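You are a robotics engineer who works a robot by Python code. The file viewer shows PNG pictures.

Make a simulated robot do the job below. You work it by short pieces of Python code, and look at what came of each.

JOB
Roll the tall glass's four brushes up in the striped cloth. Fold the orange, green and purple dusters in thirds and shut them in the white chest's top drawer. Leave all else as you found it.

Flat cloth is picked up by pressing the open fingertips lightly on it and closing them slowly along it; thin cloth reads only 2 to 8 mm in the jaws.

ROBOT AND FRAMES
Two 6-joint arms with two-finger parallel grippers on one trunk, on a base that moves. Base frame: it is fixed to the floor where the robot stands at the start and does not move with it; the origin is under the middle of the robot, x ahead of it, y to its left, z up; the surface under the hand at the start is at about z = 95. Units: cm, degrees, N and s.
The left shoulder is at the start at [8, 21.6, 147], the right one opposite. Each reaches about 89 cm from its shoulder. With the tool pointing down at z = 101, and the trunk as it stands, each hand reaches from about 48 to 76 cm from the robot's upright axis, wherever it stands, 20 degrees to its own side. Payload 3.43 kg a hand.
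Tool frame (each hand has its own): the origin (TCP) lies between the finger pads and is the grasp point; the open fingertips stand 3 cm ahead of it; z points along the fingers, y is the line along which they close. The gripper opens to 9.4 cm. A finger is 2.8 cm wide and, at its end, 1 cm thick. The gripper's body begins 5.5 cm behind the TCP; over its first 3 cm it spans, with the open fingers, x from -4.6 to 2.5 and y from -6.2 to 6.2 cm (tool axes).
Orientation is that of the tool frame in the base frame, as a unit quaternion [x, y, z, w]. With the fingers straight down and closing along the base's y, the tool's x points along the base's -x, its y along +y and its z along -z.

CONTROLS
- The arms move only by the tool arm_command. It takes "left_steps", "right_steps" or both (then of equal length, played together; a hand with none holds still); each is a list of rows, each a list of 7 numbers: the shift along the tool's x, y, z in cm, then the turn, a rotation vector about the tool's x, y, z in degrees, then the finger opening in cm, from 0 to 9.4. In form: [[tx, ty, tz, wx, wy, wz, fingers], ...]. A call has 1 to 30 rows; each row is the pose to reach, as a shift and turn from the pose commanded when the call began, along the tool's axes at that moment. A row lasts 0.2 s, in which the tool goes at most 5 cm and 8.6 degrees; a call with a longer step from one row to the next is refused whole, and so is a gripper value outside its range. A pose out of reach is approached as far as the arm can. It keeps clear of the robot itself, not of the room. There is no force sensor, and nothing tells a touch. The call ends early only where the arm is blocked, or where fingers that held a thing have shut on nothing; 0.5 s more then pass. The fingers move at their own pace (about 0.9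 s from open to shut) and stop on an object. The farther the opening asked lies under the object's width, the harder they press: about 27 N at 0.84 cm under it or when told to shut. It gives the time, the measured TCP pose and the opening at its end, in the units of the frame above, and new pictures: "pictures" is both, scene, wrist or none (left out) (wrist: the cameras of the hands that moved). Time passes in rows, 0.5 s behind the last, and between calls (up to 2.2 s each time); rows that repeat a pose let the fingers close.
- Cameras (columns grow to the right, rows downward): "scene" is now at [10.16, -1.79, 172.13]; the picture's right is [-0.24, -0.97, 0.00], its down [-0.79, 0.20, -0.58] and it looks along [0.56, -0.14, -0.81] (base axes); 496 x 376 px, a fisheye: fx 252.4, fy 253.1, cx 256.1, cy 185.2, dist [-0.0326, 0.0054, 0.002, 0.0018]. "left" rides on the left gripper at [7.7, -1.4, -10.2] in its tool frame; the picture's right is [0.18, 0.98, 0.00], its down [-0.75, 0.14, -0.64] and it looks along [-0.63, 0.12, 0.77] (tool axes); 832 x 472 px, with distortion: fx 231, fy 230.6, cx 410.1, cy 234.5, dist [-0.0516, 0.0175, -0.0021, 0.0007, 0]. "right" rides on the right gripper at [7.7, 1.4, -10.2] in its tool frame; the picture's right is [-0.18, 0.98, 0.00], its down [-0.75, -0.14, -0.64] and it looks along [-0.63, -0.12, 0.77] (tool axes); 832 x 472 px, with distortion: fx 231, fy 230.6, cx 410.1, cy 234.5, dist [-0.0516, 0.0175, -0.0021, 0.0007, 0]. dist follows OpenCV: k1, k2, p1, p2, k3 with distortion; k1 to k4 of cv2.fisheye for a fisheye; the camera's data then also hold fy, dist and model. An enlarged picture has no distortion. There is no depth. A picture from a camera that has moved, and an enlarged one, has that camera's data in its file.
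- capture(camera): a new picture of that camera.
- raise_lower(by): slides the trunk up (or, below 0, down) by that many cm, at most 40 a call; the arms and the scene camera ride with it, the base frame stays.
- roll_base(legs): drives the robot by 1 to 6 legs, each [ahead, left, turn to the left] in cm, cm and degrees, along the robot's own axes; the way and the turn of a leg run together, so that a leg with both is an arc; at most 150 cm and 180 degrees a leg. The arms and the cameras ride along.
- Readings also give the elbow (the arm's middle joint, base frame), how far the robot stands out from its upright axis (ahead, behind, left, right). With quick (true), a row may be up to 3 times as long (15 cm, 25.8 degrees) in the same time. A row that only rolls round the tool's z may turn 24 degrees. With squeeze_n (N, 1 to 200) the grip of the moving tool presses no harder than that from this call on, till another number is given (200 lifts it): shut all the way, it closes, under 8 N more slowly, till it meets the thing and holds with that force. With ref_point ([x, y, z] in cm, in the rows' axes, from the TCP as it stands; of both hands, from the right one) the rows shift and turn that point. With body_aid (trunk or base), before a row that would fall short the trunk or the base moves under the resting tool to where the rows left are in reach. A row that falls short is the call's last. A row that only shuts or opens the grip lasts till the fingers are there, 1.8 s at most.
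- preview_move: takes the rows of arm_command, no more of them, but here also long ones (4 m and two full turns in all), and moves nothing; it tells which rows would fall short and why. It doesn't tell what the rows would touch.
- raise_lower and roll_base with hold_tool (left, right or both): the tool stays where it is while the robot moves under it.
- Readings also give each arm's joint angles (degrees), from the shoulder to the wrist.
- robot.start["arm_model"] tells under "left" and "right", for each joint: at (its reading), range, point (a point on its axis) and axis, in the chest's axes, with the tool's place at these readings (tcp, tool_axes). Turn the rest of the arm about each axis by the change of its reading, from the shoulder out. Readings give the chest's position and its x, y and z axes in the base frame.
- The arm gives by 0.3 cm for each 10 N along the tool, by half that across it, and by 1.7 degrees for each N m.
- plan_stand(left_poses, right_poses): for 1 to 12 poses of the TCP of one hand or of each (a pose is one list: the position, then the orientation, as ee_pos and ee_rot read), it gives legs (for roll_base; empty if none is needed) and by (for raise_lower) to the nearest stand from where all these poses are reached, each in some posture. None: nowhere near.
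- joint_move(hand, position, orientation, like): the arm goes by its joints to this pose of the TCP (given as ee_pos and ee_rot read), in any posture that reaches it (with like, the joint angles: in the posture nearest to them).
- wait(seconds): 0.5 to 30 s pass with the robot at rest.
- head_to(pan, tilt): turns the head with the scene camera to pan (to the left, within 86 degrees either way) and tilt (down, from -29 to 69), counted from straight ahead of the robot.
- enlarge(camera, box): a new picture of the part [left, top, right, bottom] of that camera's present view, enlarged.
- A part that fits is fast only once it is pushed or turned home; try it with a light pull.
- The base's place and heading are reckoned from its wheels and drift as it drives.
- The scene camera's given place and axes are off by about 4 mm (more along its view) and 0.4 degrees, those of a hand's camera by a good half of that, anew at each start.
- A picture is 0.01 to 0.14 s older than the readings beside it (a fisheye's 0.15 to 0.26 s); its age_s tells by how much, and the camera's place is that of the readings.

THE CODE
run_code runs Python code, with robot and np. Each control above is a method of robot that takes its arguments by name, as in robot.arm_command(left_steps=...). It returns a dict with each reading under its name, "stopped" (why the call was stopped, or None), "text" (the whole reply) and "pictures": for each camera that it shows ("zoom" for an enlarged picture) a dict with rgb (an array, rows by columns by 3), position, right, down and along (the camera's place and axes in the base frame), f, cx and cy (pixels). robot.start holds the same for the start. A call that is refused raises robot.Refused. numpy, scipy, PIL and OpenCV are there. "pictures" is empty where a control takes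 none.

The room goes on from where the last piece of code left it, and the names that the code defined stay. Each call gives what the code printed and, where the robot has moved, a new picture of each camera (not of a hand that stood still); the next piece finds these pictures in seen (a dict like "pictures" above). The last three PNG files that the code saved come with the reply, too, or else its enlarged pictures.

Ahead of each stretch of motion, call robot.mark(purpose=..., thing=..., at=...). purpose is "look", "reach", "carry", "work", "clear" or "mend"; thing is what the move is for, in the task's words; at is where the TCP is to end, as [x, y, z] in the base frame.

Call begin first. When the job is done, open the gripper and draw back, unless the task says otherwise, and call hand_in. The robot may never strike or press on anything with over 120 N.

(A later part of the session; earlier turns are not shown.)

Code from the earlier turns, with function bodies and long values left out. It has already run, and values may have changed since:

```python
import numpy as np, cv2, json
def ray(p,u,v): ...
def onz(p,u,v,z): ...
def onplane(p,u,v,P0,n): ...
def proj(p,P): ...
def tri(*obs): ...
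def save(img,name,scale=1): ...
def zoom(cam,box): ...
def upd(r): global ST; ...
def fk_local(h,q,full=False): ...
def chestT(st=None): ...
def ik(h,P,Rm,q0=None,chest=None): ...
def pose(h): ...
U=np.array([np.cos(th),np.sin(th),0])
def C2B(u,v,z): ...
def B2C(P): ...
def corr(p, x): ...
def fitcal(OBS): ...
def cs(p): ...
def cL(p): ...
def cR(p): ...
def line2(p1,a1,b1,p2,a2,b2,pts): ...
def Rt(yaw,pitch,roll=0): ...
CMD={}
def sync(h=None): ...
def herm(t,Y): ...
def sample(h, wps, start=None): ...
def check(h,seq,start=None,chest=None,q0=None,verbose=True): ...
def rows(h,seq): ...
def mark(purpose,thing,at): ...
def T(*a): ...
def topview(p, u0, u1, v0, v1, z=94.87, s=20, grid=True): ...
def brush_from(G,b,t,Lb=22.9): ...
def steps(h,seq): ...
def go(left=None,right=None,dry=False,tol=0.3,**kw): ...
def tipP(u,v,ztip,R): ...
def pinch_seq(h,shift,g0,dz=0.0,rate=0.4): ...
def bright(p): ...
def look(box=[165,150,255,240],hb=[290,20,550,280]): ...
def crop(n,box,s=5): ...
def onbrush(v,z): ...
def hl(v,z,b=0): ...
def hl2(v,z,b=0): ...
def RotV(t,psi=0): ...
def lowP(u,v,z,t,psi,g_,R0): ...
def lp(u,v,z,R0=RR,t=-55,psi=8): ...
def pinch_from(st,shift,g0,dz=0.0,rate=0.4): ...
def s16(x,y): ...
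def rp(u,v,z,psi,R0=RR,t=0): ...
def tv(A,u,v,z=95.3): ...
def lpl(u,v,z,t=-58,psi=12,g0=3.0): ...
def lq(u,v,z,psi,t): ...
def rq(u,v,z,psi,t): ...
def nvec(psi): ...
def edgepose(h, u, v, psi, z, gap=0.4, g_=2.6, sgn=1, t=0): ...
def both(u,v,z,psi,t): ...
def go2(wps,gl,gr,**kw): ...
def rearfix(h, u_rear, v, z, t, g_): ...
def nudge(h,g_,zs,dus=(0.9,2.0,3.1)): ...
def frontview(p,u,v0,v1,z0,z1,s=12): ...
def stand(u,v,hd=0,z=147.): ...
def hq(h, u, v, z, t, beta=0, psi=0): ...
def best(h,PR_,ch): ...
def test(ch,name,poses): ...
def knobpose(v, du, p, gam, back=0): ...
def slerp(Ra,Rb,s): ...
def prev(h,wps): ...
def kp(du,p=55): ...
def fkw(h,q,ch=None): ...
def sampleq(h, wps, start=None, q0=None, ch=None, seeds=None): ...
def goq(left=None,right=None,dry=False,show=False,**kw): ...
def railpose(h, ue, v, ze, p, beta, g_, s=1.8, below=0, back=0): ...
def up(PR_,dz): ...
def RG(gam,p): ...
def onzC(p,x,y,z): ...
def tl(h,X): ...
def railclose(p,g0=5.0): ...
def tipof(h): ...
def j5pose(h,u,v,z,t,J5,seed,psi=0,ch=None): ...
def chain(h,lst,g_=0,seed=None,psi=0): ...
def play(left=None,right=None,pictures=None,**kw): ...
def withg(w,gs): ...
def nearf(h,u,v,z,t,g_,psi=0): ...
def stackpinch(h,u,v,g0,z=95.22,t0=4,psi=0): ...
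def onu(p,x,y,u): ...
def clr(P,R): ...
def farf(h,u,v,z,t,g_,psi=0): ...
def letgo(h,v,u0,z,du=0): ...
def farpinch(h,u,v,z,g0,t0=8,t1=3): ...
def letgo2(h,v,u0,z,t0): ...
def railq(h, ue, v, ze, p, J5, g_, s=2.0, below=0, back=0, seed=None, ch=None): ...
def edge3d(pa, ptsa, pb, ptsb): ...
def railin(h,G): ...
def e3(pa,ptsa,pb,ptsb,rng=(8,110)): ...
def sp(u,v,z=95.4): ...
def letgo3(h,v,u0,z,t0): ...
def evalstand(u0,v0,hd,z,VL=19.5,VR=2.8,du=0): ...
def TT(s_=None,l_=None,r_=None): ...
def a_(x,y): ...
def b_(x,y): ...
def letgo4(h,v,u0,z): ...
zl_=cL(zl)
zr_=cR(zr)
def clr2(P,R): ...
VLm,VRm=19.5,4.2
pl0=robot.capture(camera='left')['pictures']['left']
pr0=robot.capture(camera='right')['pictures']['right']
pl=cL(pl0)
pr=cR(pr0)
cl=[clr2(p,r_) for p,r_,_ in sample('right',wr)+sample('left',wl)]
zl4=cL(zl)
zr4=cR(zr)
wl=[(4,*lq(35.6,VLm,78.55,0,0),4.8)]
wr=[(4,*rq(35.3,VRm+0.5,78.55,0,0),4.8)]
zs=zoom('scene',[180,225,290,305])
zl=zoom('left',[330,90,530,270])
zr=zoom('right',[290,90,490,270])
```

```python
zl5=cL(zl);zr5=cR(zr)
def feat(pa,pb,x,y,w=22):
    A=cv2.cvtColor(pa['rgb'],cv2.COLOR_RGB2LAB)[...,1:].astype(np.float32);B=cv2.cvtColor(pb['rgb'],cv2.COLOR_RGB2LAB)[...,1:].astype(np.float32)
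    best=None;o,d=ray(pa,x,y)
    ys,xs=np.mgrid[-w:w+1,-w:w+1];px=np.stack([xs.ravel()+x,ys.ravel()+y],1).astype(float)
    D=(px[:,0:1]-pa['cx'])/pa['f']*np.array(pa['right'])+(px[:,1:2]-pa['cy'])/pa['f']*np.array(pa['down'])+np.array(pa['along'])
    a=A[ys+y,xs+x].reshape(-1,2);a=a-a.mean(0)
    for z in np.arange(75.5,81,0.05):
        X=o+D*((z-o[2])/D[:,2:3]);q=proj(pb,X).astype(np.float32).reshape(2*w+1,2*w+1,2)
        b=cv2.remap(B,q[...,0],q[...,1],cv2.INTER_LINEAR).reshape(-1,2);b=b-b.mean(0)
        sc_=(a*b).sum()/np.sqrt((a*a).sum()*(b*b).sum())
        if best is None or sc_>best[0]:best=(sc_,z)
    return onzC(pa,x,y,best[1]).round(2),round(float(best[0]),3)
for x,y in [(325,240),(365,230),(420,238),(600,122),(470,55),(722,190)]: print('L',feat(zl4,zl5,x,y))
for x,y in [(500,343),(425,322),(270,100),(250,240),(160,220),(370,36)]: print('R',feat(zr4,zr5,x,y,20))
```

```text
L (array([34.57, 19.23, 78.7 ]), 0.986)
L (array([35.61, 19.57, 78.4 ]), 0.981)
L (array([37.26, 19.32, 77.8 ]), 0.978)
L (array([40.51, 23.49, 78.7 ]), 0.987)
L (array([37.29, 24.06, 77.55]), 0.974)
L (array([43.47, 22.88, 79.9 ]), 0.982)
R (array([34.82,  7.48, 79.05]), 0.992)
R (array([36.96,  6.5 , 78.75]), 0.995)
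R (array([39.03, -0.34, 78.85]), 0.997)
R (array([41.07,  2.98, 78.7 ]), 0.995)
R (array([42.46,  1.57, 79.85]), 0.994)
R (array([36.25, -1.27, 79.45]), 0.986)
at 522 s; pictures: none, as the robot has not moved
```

```python
FL,FR=38.0,37.8
def ph1(h,v,f0,z,t,gs,g0=4.8):
    out=sample(h,[(2,*farf(h,f0,v,z,t,g0),g0)])
    for i,g_ in enumerate(gs):
        gl_=gs[i-1] if i else g0
        out.append((*farf(h,f0,v,z,t,gl_),float(g_)))
    return out
sl=ph1('left',VLm,FL,78.2,-2,[4.45,4.1,3.75,3.4,3.4,3.4]);sr=ph1('right',VRm+0.5,FR,78.25,-1.5,[4.4,4.0,3.6,3.2,3.2,3.2])
cl=[clr2(p,r_) for p,r_,_ in sl+sr];print(np.array(cl).T)
if np.min(cl)>=0.4:
    mark('mend','purple duster',sr[-1][0])
    r=play(left=sl,right=sr)
    zs=zoom('scene',[180,225,290,305]);save(topview(cs(zs),28,56,-10,32,z=79.0,s=20),'a.png')
    zl=zoom('left',[330,90,530,270]);zr=zoom('right',[290,90,490,270]);save(bright(zl),'b.png');save(bright(zr),'c.png')
```

```text
[[7.1 7.3 7.3 7.1 7.  6.8 6.6 6.6 7.2 7.4 7.4 7.2 7.  6.8 6.6 6.6]
 [0.8 0.6 0.6 0.8 0.9 1.1 1.3 1.3 0.6 0.5 0.5 0.7 0.9 1.1 1.3 1.3]]
left tip [36.38 19.1  78.13] err [ 0.06 -0.4  -0.01] rot err [-0.23  0.03  0.1 ] grip 3.37 q [-24. -10.  95.   0. -82. -66.]
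right tip [36.22  4.42 78.17] err [-0.   -0.27 -0.04] rot err [-0.22  0.   -0.09] grip 3.22 q [-32.  -7.  92.  -0. -83. -58.]
at 525 s; pictures: scene, right, left, a.png, b.png, c.png
```

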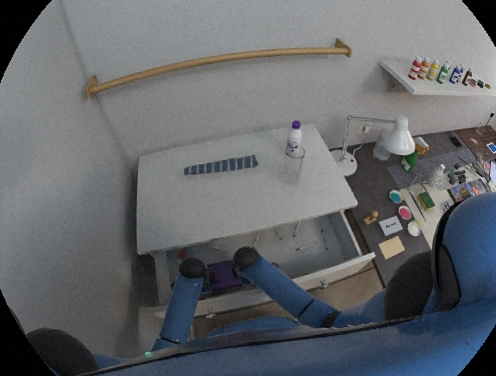

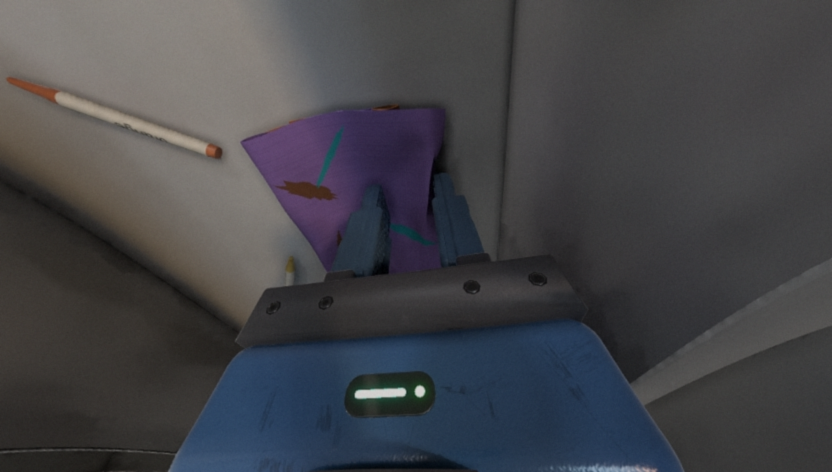

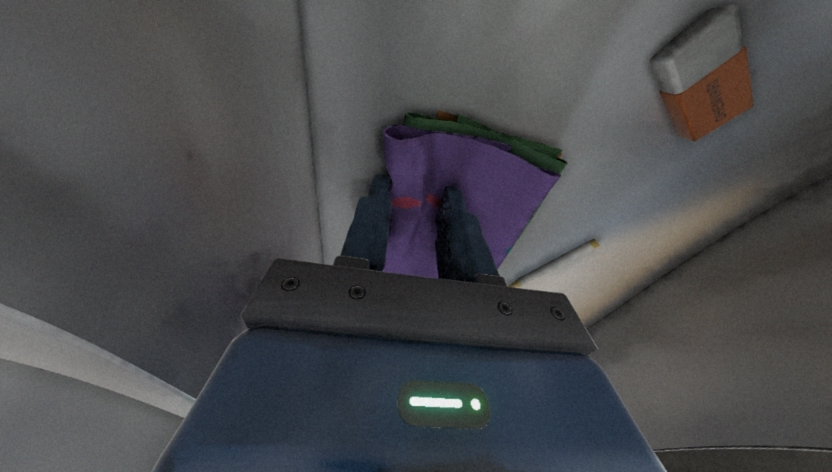

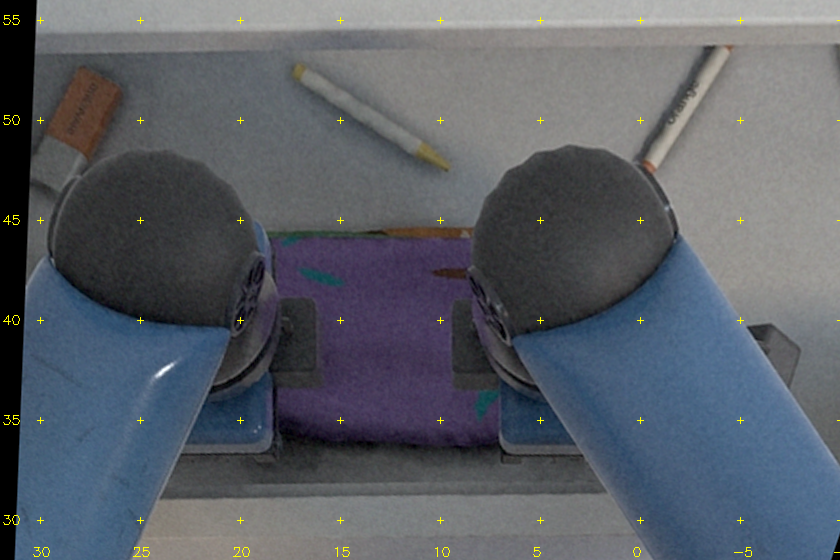

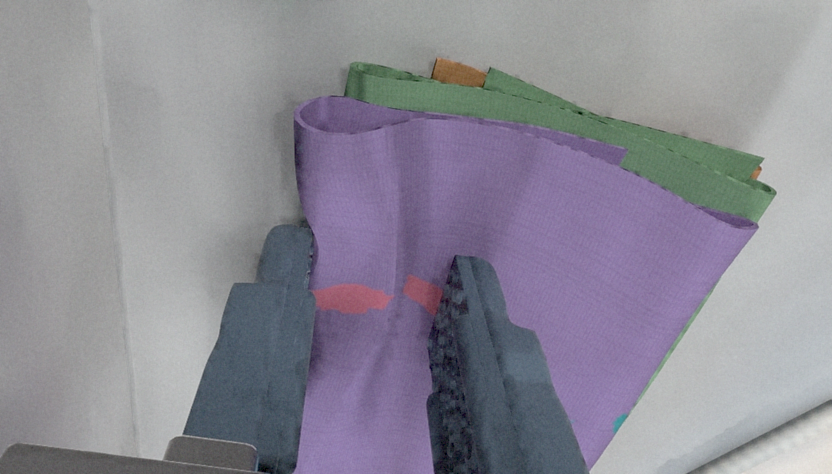

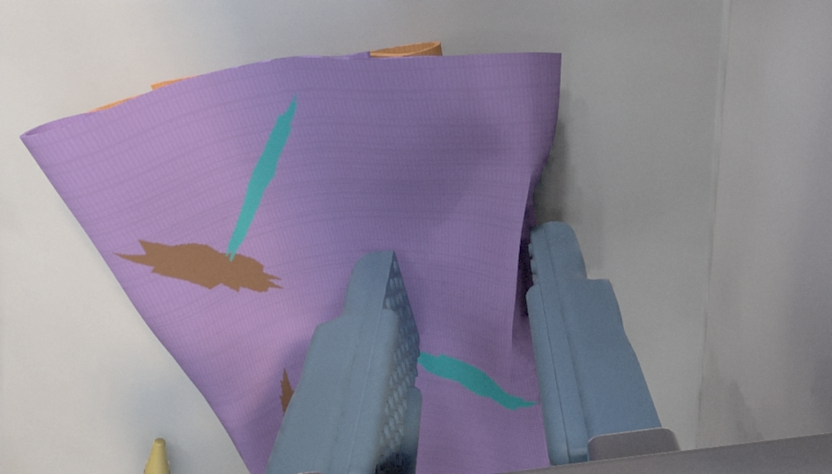

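```python
gs=[2.9,2.5,2.1,1.7,1.3,0.7,0,0,0]
seq={}
for h in ('left','right'):
    P,R,_=CMD[h];seq[h]=[(P-0.2*U*min(1,(i+1)/6),R,g_) for i,g_ in enumerate(gs)]
mark('mend','purple duster',seq['right'][-1][0])
r=play(**seq)
zs=zoom('scene',[180,225,290,305]);save(topview(cs(zs),28,56,-10,32,z=79.0,s=20),'a.png')
zl=zoom('left',[330,90,530,270]);zr=zoom('right',[290,90,490,270]);save(bright(zl),'b.png');save(bright(zr),'c.png')
```

```text
left tip [36.24 19.14 78.21] err [ 0.11 -0.36  0.07] rot err [-0.24 -0.13  0.1 ] grip 0.81 q [-24. -11.  96.   0. -82. -66.]
right tip [36.1   4.5  78.22] err [ 0.09 -0.2   0.01] rot err [-0.14 -0.08 -0.09] grip 0.85 q [-32.  -7.  92.  -0. -83. -57.]
at 537 s; pictures: scene, right, left, a.png, b.png, c.png
```

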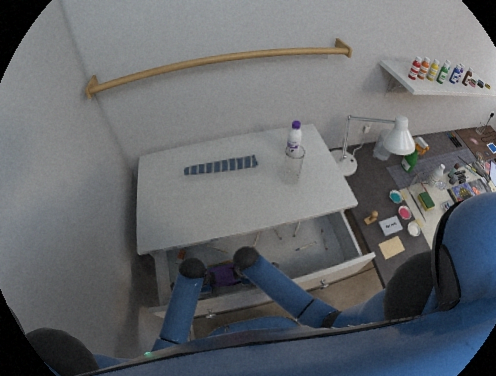

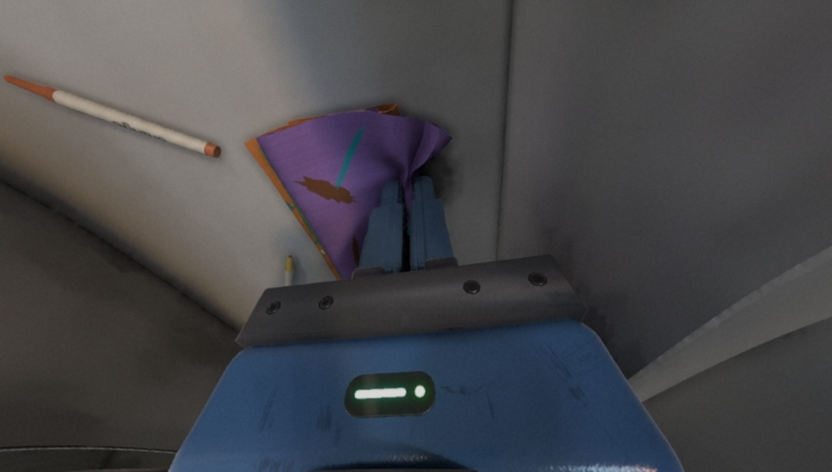

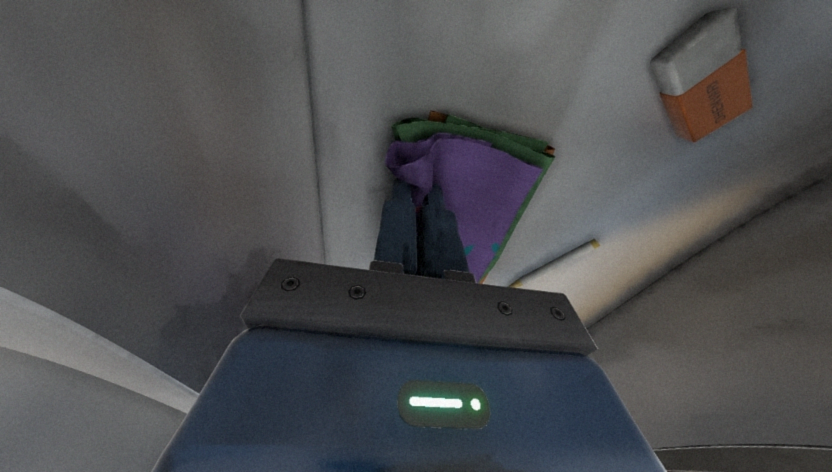

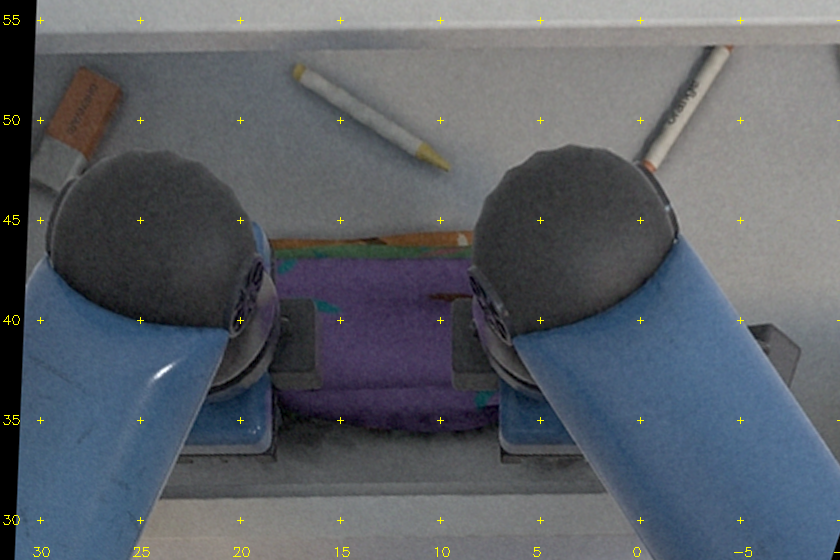

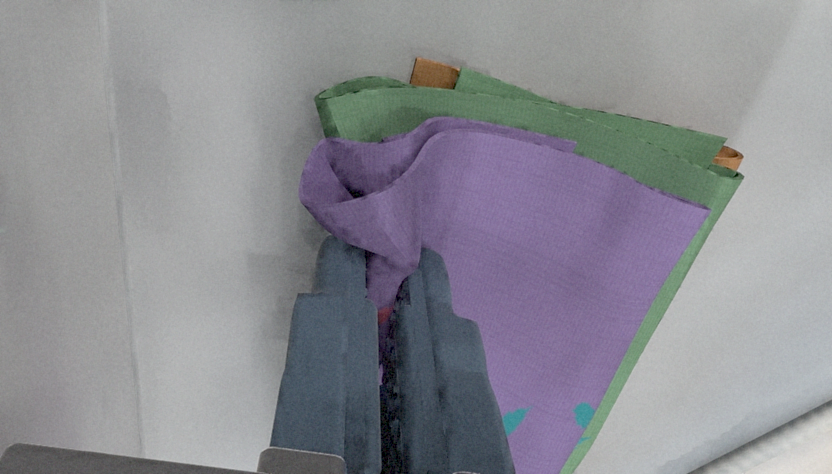

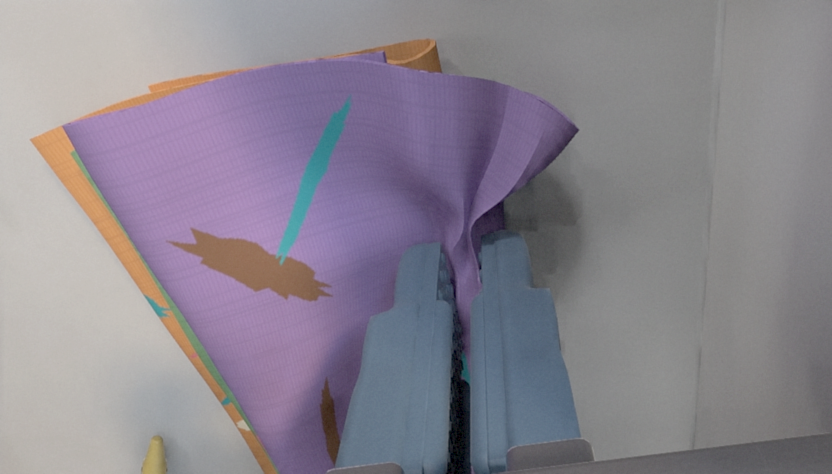

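```python
tL,tR=tipof('left'),tipof('right');print(tL,tR)
wl=[(2,*lq(36.2,VLm,79.4,0,-3),0),(3,*lq(37.2,VLm,81.8,0,-7),0)]
wr=[(2,*rq(36.1,VRm+0.5,79.4,0,-3),0),(3,*rq(37.1,VRm+0.5,81.8,0,-7),0)]
print([clr2(p,r_) for p,r_,_ in sample('right',wr)])
mark('mend','purple duster',wr[-1][1])
r=go(left=wl,right=wr)
zs=zoom('scene',[180,225,290,305]);save(topview(cs(zs),28,56,-10,32,z=78.5,s=20),'a.png')
zl=zoom('left',[310,70,530,270]);zr=zoom('right',[290,70,510,270]);save(bright(zl),'b.png');save(bright(zr),'c.png')
```

```text
[36.1  19.5  78.14] [36.    4.7  78.21]
[(np.float64(6.9), np.float64(1.0)), (np.float64(7.1), np.float64(0.9)), (np.float64(7.0), np.float64(1.0)), (np.float64(6.8), np.float64(1.3)), (np.float64(6.6), np.float64(1.4))]
left tip [37.34 19.15 81.84] err [ 0.11 -0.35  0.04] rot err [-0.08 -0.17  0.22] grip 0.81 q [-24. -13. 104.  -2. -84. -65.]
right tip [37.16  4.48 81.81] err [ 0.04 -0.22  0.01] rot err [-0.1   0.06 -0.14] grip 0.81 q [-34.  -9. 100.  -3. -85. -56.]
at 539 s; pictures: scene, right, left, a.png, b.png, c.png
```

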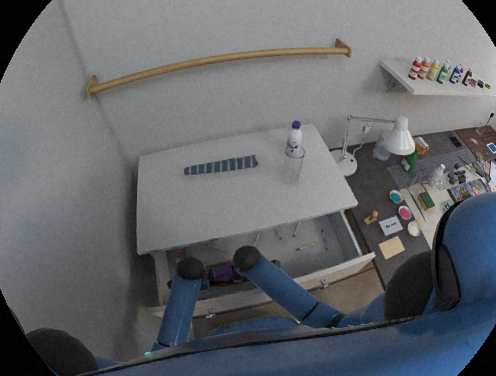

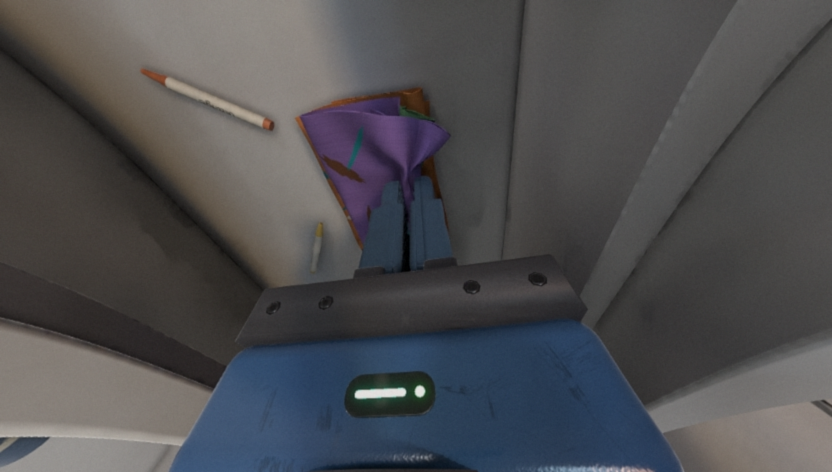

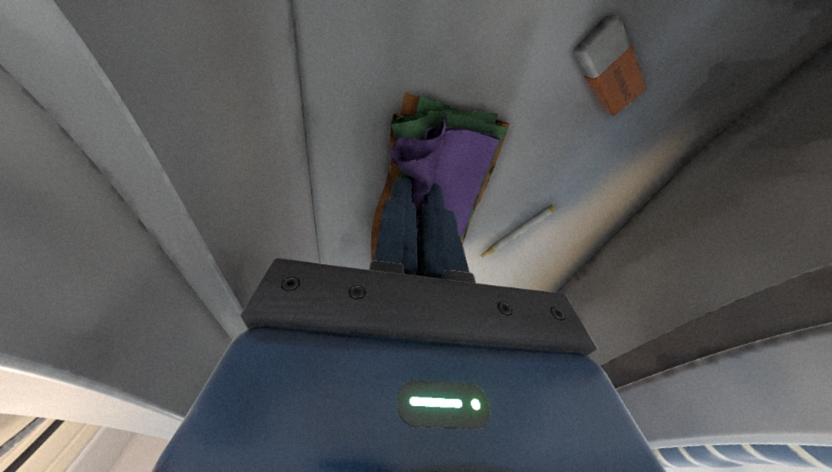

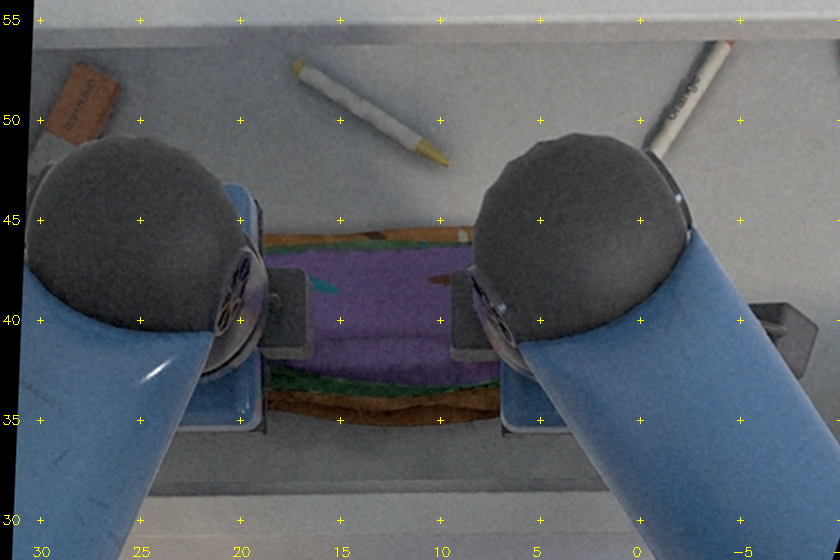

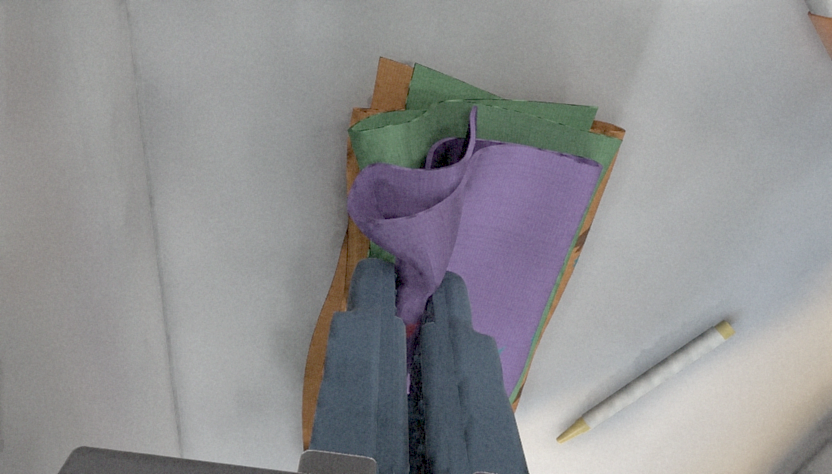

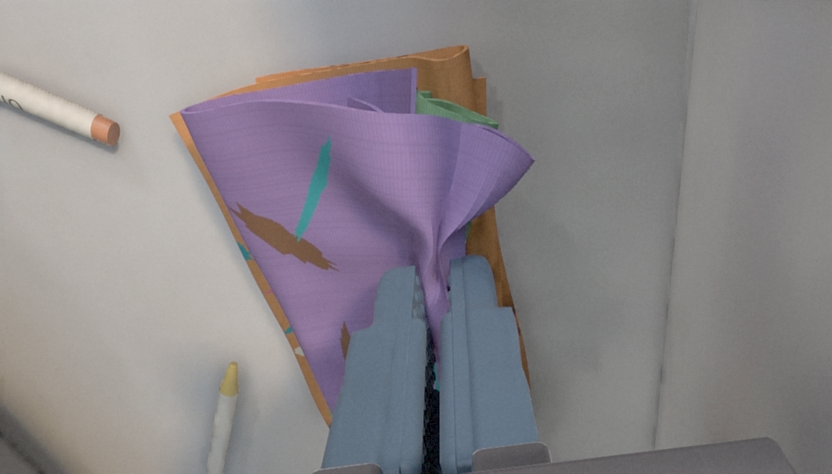

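```python
wl=[(3,*lq(36.2,VLm,79.5,0,-3),0),(2,*lq(36.1,VLm,78.4,0,-2),0),(1,*lq(36.1,VLm,78.35,0,-2),1.3),(6,*lq(36.0,VLm,78.35,0,-2),3.9),(1,*lq(36.0,VLm,78.35,0,-2),3.9)]
wr=[(3,*rq(36.1,VRm+0.5,79.5,0,-3),0),(2,*rq(36.0,VRm+0.5,78.45,0,-1.5),0),(1,*rq(36.0,VRm+0.5,78.4,0,-1.5),1.3),(6,*rq(35.9,VRm+0.5,78.4,0,-1.5),3.9),(1,*rq(35.9,VRm+0.5,78.4,0,-1.5),3.9)]
print(min(min(clr2(p,r_)) for p,r_,_ in sample('right',wr)))
mark('mend','green duster',wr[-1][1])
r=go(left=wl,right=wr)
zs=zoom('scene',[180,225,290,305]);save(topview(cs(zs),28,56,-10,32,z=78.5,s=20),'a.png')
zl=zoom('left',[330,90,530,270]);zr=zoom('right',[290,90,490,270]);save(bright(zl),'b.png');save(bright(zr),'c.png')
```

```text
1.0
left tip [36.14 19.16 78.4 ] err [ 0.11 -0.34  0.05] rot err [-0.24 -0.13  0.35] grip 3.89 q [-24. -11.  96.   0. -83. -66.]
right tip [35.93  4.52 78.38] err [ 0.02 -0.18 -0.02] rot err [ 0.02 -0.09 -0.09] grip 3.89 q [-32.  -7.  93.  -0. -84. -57.]
at 542 s; pictures: scene, right, left, a.png, b.png, c.png
```

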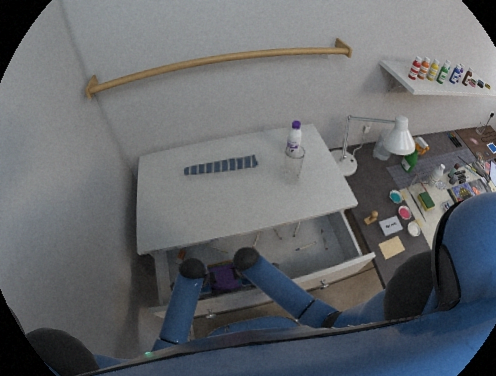

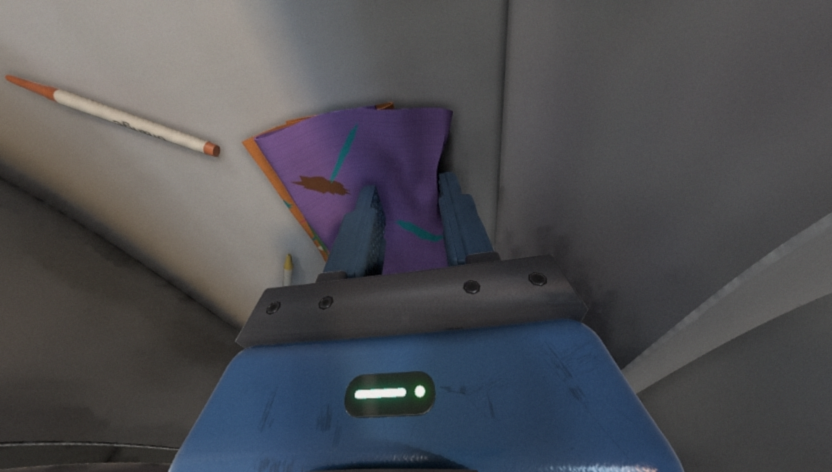

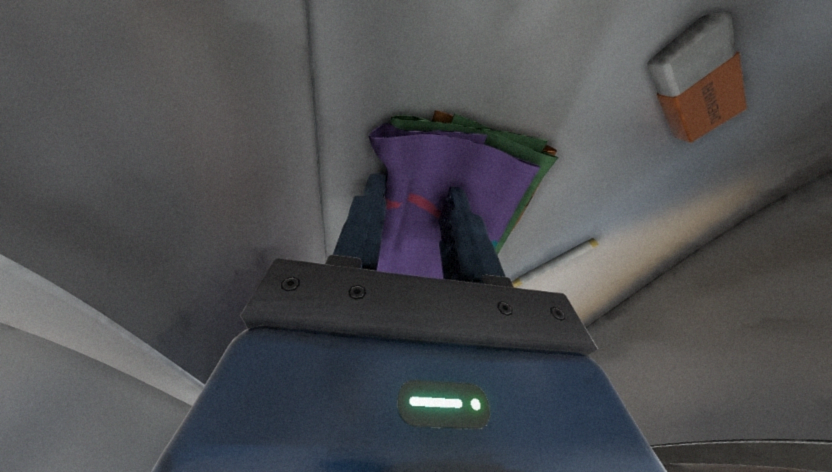

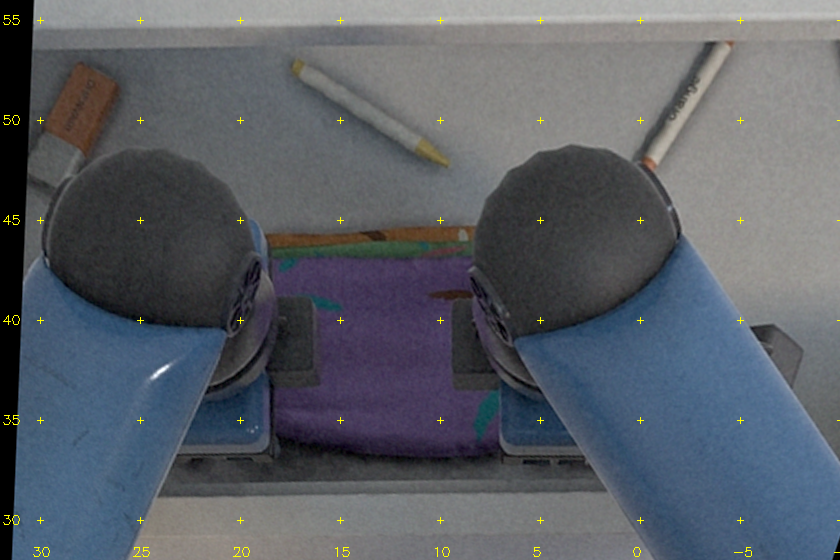

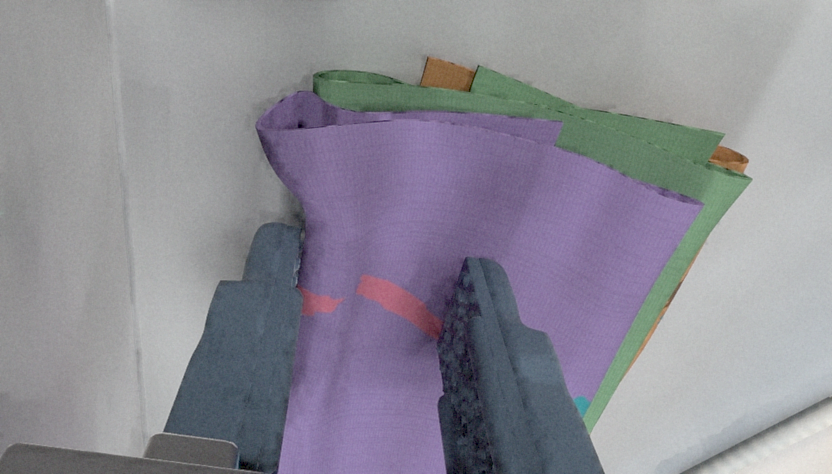

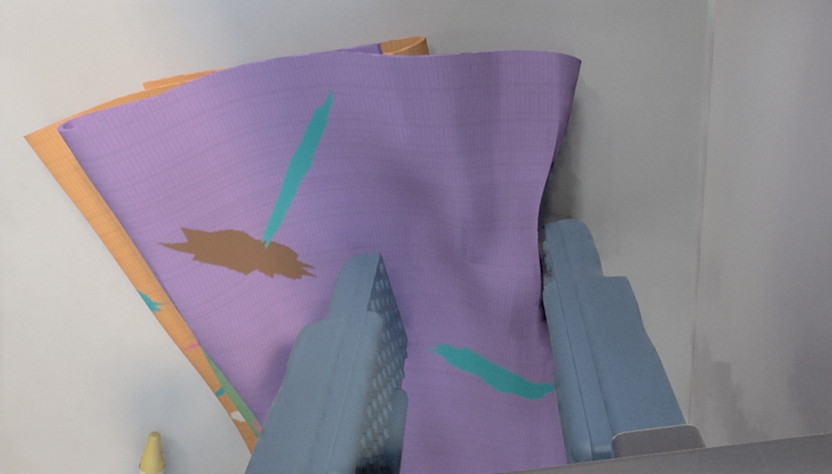

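```python
def twof(h,v,un,uf,zn,zf):
    g_=np.hypot(uf-un,zn-zf);t=np.degrees(np.arctan2(zn-zf,uf-un));return farf(h,uf,v,zf,t,g_),g_
def twoseq(h,v,lst,du=0):
    ps=[twof(h,v,a+du,b+du,c,d) for a,b,c,d in lst]
    return [(*ps[i][0],float(ps[min(i+1,len(ps)-1)][1])) for i in range(len(ps))]
lst=[(34.05,37.95,78.45,78.4),(34.2,37.95,78.7,78.4),(34.5,37.95,78.95,78.4),(34.85,37.95,79.0,78.42),(35.2,37.95,79.0,78.5),(35.5,37.95,79.0,78.55),(35.5,37.95,79.0,78.55)]
sl=twoseq('left',VLm,lst);sr=twoseq('right',VRm+0.5,lst,-0.1)
print(steps('left',sl),[round(x[2],2) for x in sl],min(min(clr2(p,r_)) for p,r_,_ in sl+sr))
mark('mend','purple duster',sr[-1][0])
r=play(left=sl,right=sr)
zs=zoom('scene',[180,225,290,305]);save(topview(cs(zs),28,56,-10,32,z=78.5,s=20),'a.png')
zl=zoom('left',[330,90,530,270]);zr=zoom('right',[290,90,490,270]);save(bright(zl),'b.png');save(bright(zr),'c.png')
```

```text
(np.float64(0.3951535992875282), np.float64(4.483966868716788)) [3.76, 3.49, 3.15, 2.8, 2.49, 2.49, 2.49] 1.4
left tip [36.85 19.16 78.76] err [ 0.1  -0.33 -0.02] rot err [-0.26 -0.13 -0.07] grip 2.52 q [-20.  -3.  88.   5. -95. -70.]
right tip [36.66  4.47 78.78] err [ 0.01 -0.24  0.  ] rot err [ 0.1  -0.15 -0.09] grip 2.52 q [-28.   0.  85.   6. -94. -62.]
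at 544 s; pictures: scene, right, left, a.png, b.png, c.png
```

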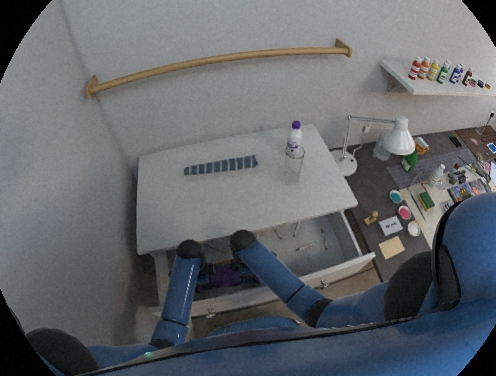

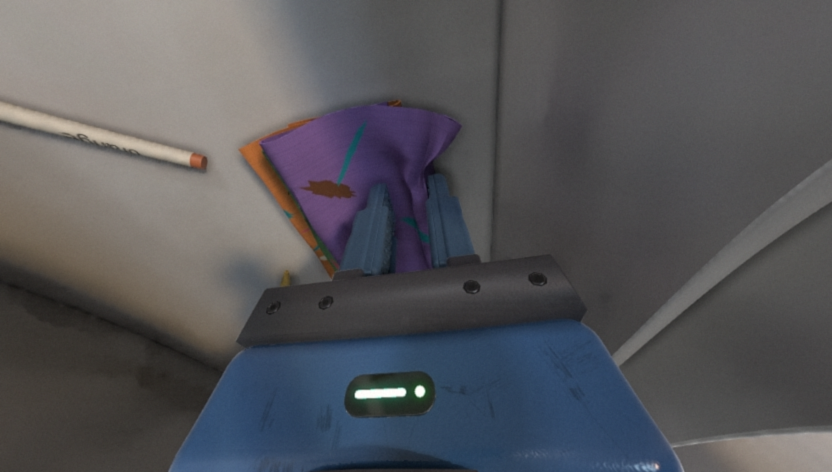

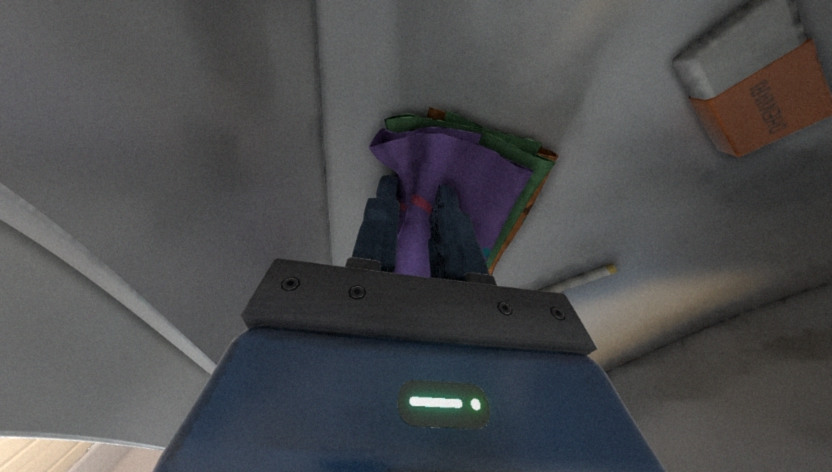

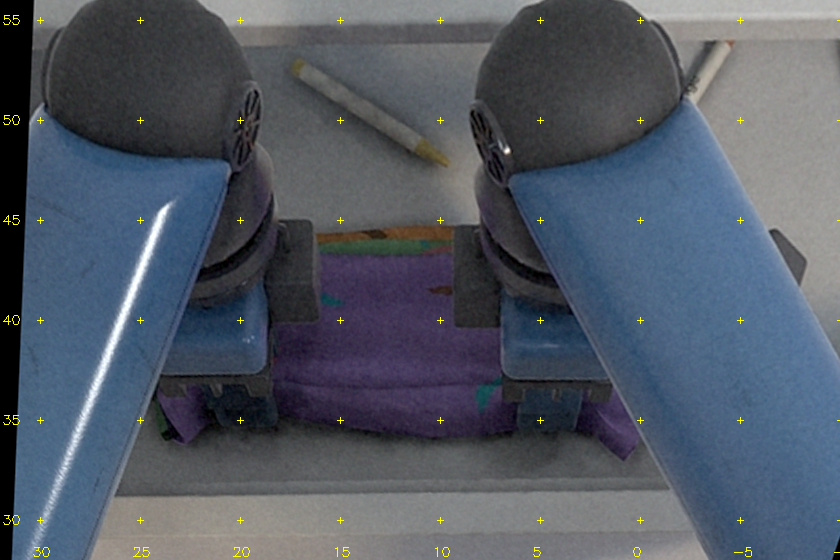

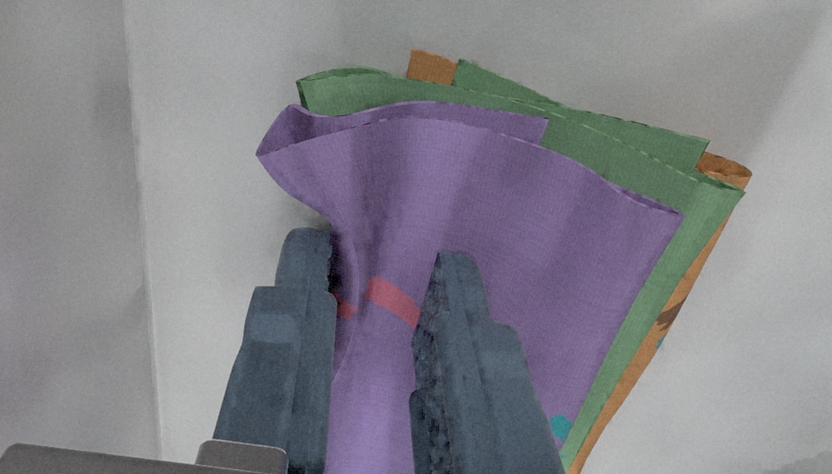

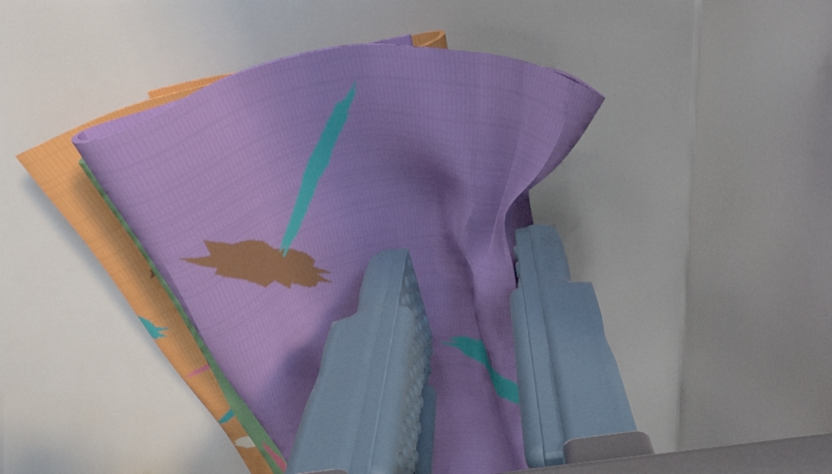

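```python
zs=zoom('scene',[190,268,232,300]);save(bright(zs),'a.png',1.6)
zs_b=zoom('scene',[228,262,270,294]);save(bright(zs_b),'b.png',1.6)
zl=zoom('left',[360,100,440,200]);save(bright(zl),'c.png',1.4)
```

```text
at 544 s; pictures: a.png, b.png, c.png
```

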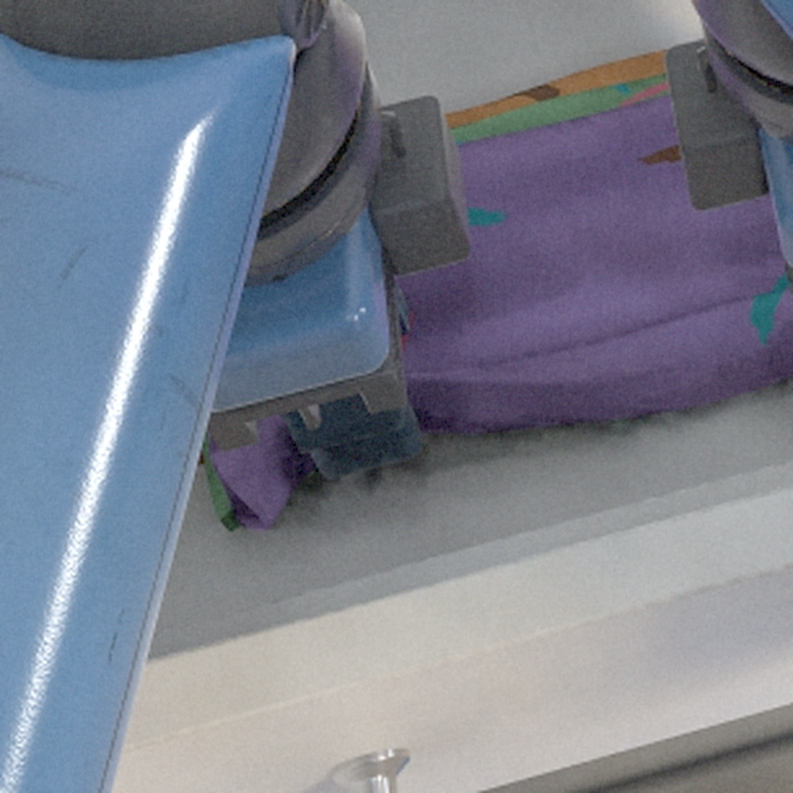

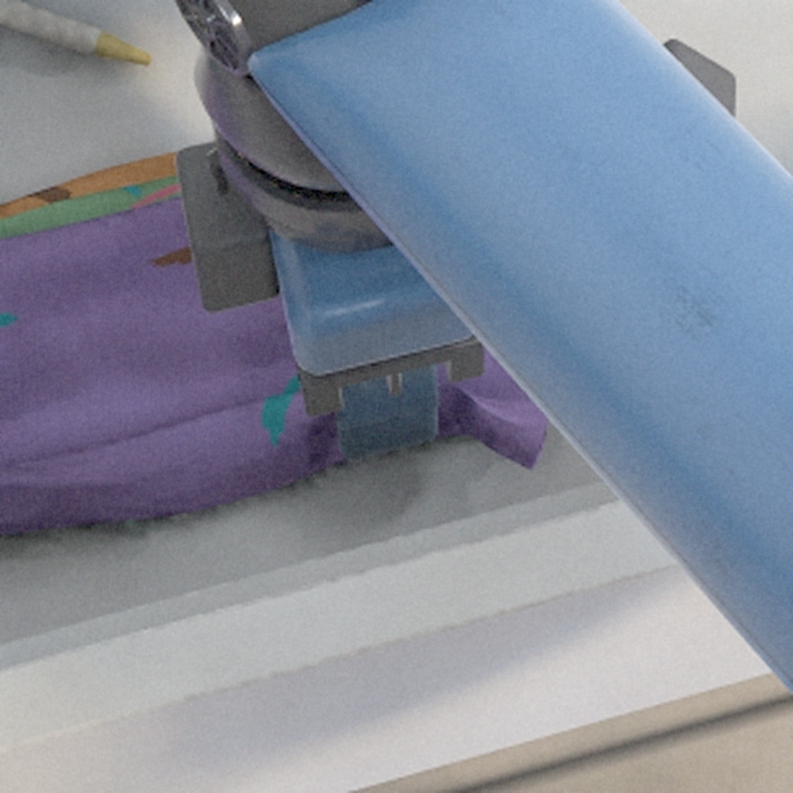

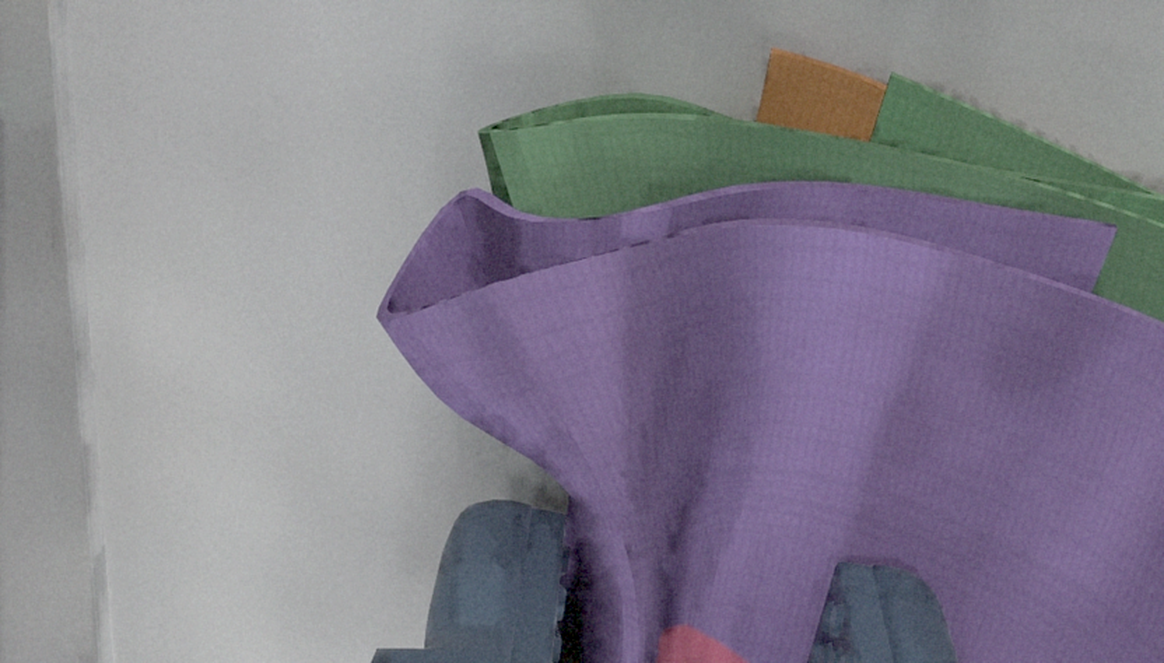

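```python
lst=[(35.3,37.95,79.05,78.55),(34.9,37.95,79.1,78.5),(34.5,37.95,79.15,78.5),(34.1,37.95,79.2,78.5),(33.75,37.95,79.2,78.5),(33.6,37.95,79.2,78.5),(33.6,37.95,79.2,78.5)]
sl=twoseq('left',VLm,lst);sr=twoseq('right',VRm+0.5,lst,-0.1)
print(steps('left',sl),[round(x[2],2) for x in sl],min(min(clr2(p,r_)) for p,r_,_ in sl+sr))
mark('mend','green duster',sr[-1][0])
r=play(left=sl,right=sr)
zs=zoom('scene',[185,245,275,315]);save(topview(cs(zs),29,48,-5,28,z=78.5,s=30),'a.png')
zl=zoom('left',[330,90,530,270]);zr=zoom('right',[290,90,490,270]);save(bright(zl),'b.png');save(bright(zr),'c.png')
```

```text
(np.float64(0.2255605710995248), np.float64(0.8425242607404202)) [3.11, 3.51, 3.91, 4.26, 4.41, 4.41, 4.41] 2.5
left tip [35.87 19.18 78.84] err [ 0.08 -0.31 -0.01] rot err [-0.37  0.17 -0.06] grip 4.29 q [-20.  -5.  90.   5. -94. -70.]
right tip [35.73  4.48 78.86] err [ 0.05 -0.22  0.01] rot err [-0.1   0.07 -0.16] grip 4.25 q [-29.  -2.  87.   5. -93. -61.]
at 546 s; pictures: scene, right, left, a.png, b.png, c.png
```

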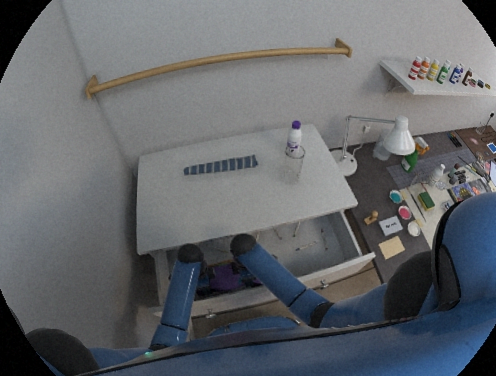

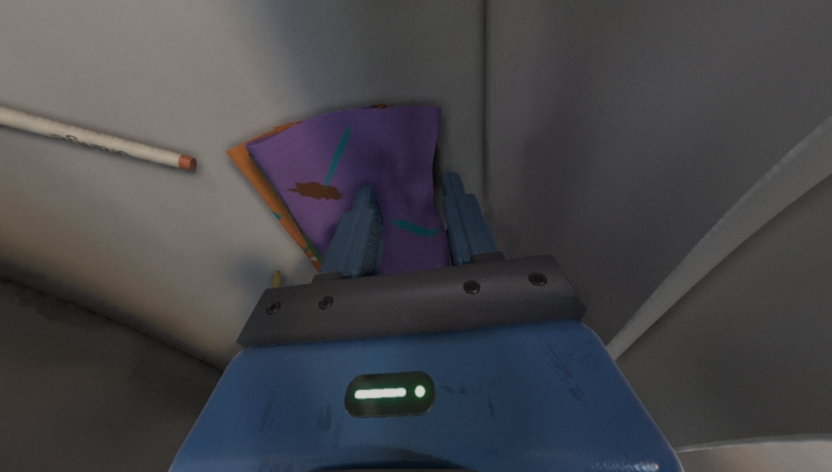

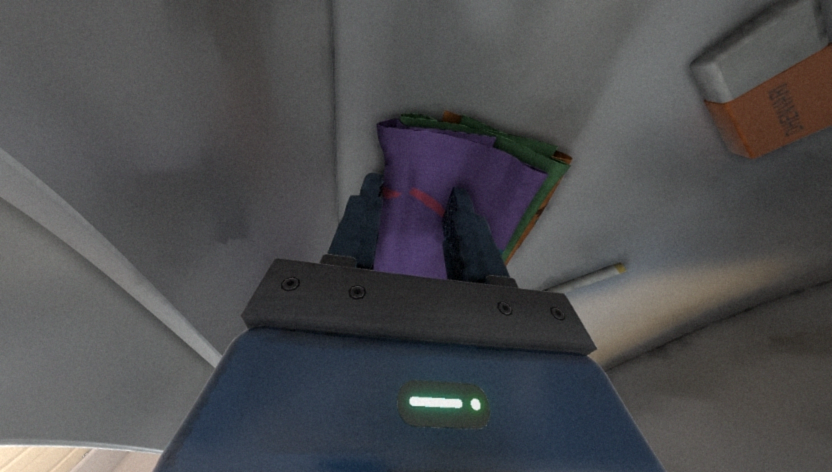

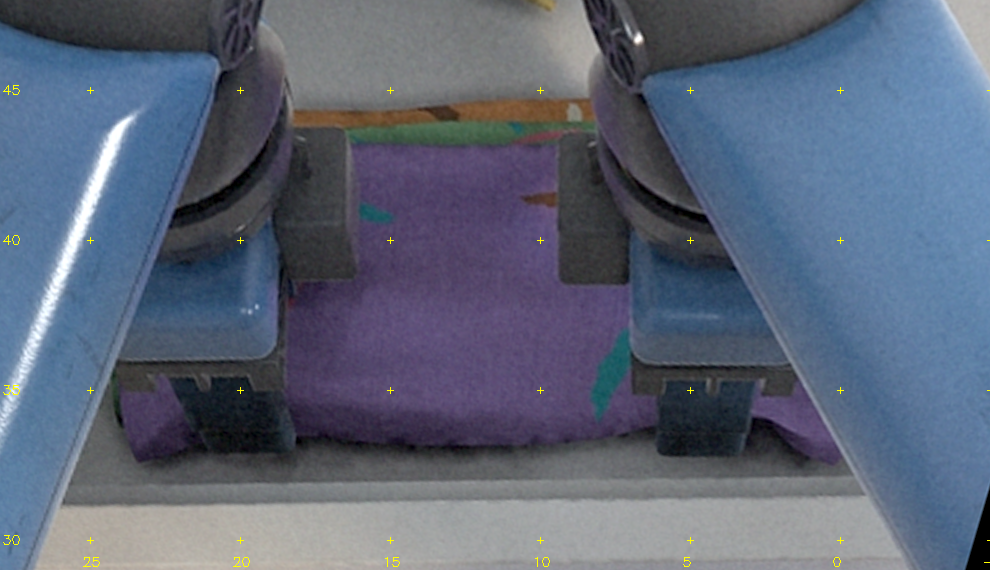

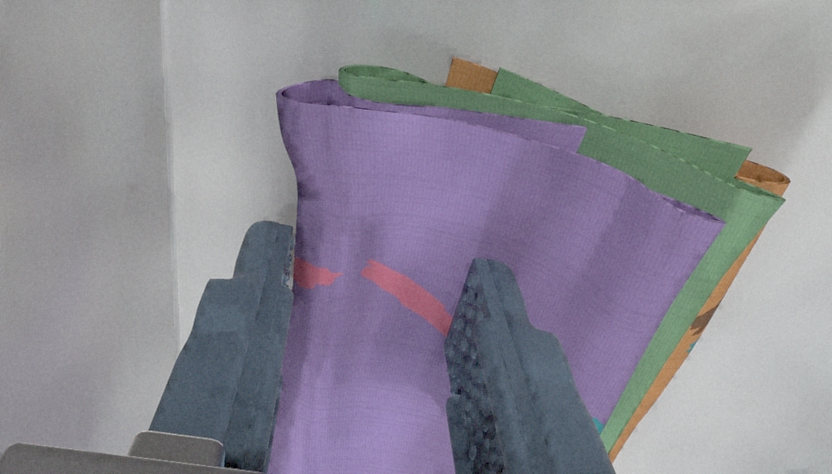

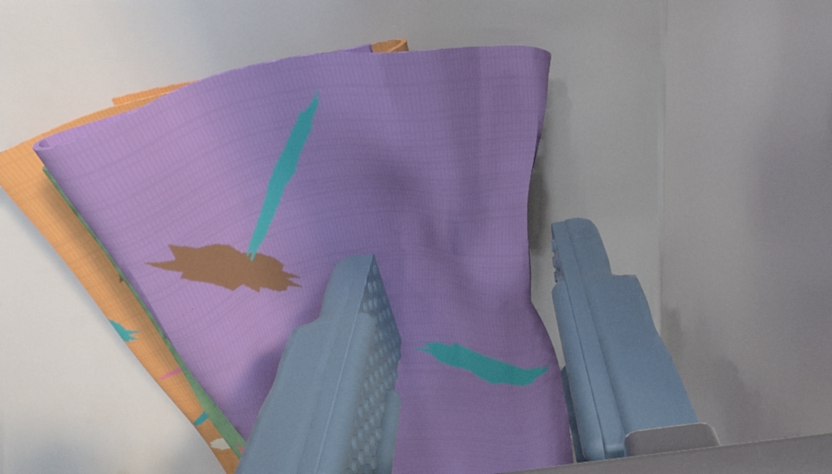

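```python
VLt,VRt=19.9,2.4
wl=[(2,*lq(35.7,VLm,80.6,0,7),4.4),(3,*lq(38.8,19.7,81.6,0,1),3.4),(3,*lq(41.0,VLt,80.4,0,-2),2.6)]
wr=[(2,*rq(35.6,VRm+0.4,80.6,0,7),4.4),(3,*rq(38.8,3.3,81.6,0,1),3.4),(3,*rq(41.0,VRt,80.4,0,-2),2.6)]
print([clr2(p,r_) for p,r_,_ in sample('right',wr)])
mark('mend','purple duster',wr[-1][1])
r=go(left=wl,right=wr)
zs=zoom('scene',[185,245,275,315]);save(topview(cs(zs),29,48,-5,28,z=78.5,s=30),'a.png')
zl=zoom('left',[280,80,500,260]);zr=zoom('right',[320,80,540,260]);save(bright(zl),'b.png');save(bright(zr),'c.png')
```

```text
[(np.float64(4.4), np.float64(2.3)), (np.float64(5.0), np.float64(2.1)), (np.float64(4.8), np.float64(2.4)), (np.float64(4.2), np.float64(3.4)), (np.float64(3.5), np.float64(4.4)), (np.float64(2.8), np.float64(5.1)), (np.float64(2.2), np.float64(5.8)), (np.float64(1.9), np.float64(6.1))]
left tip [41.1  19.56 80.38] err [ 0.07 -0.34 -0.02] rot err [ 0.02 -0.06 -0.22] grip 2.59 q [-20.  -4.  94.   0. -87. -71.]
right tip [41.03  2.16 80.39] err [ 0.02 -0.23 -0.01] rot err [-0.12  0.09 -0.09] grip 2.55 q [-25.  -3.  92.   0. -87. -65.]
at 548 s; pictures: scene, right, left, a.png, b.png, c.png
```

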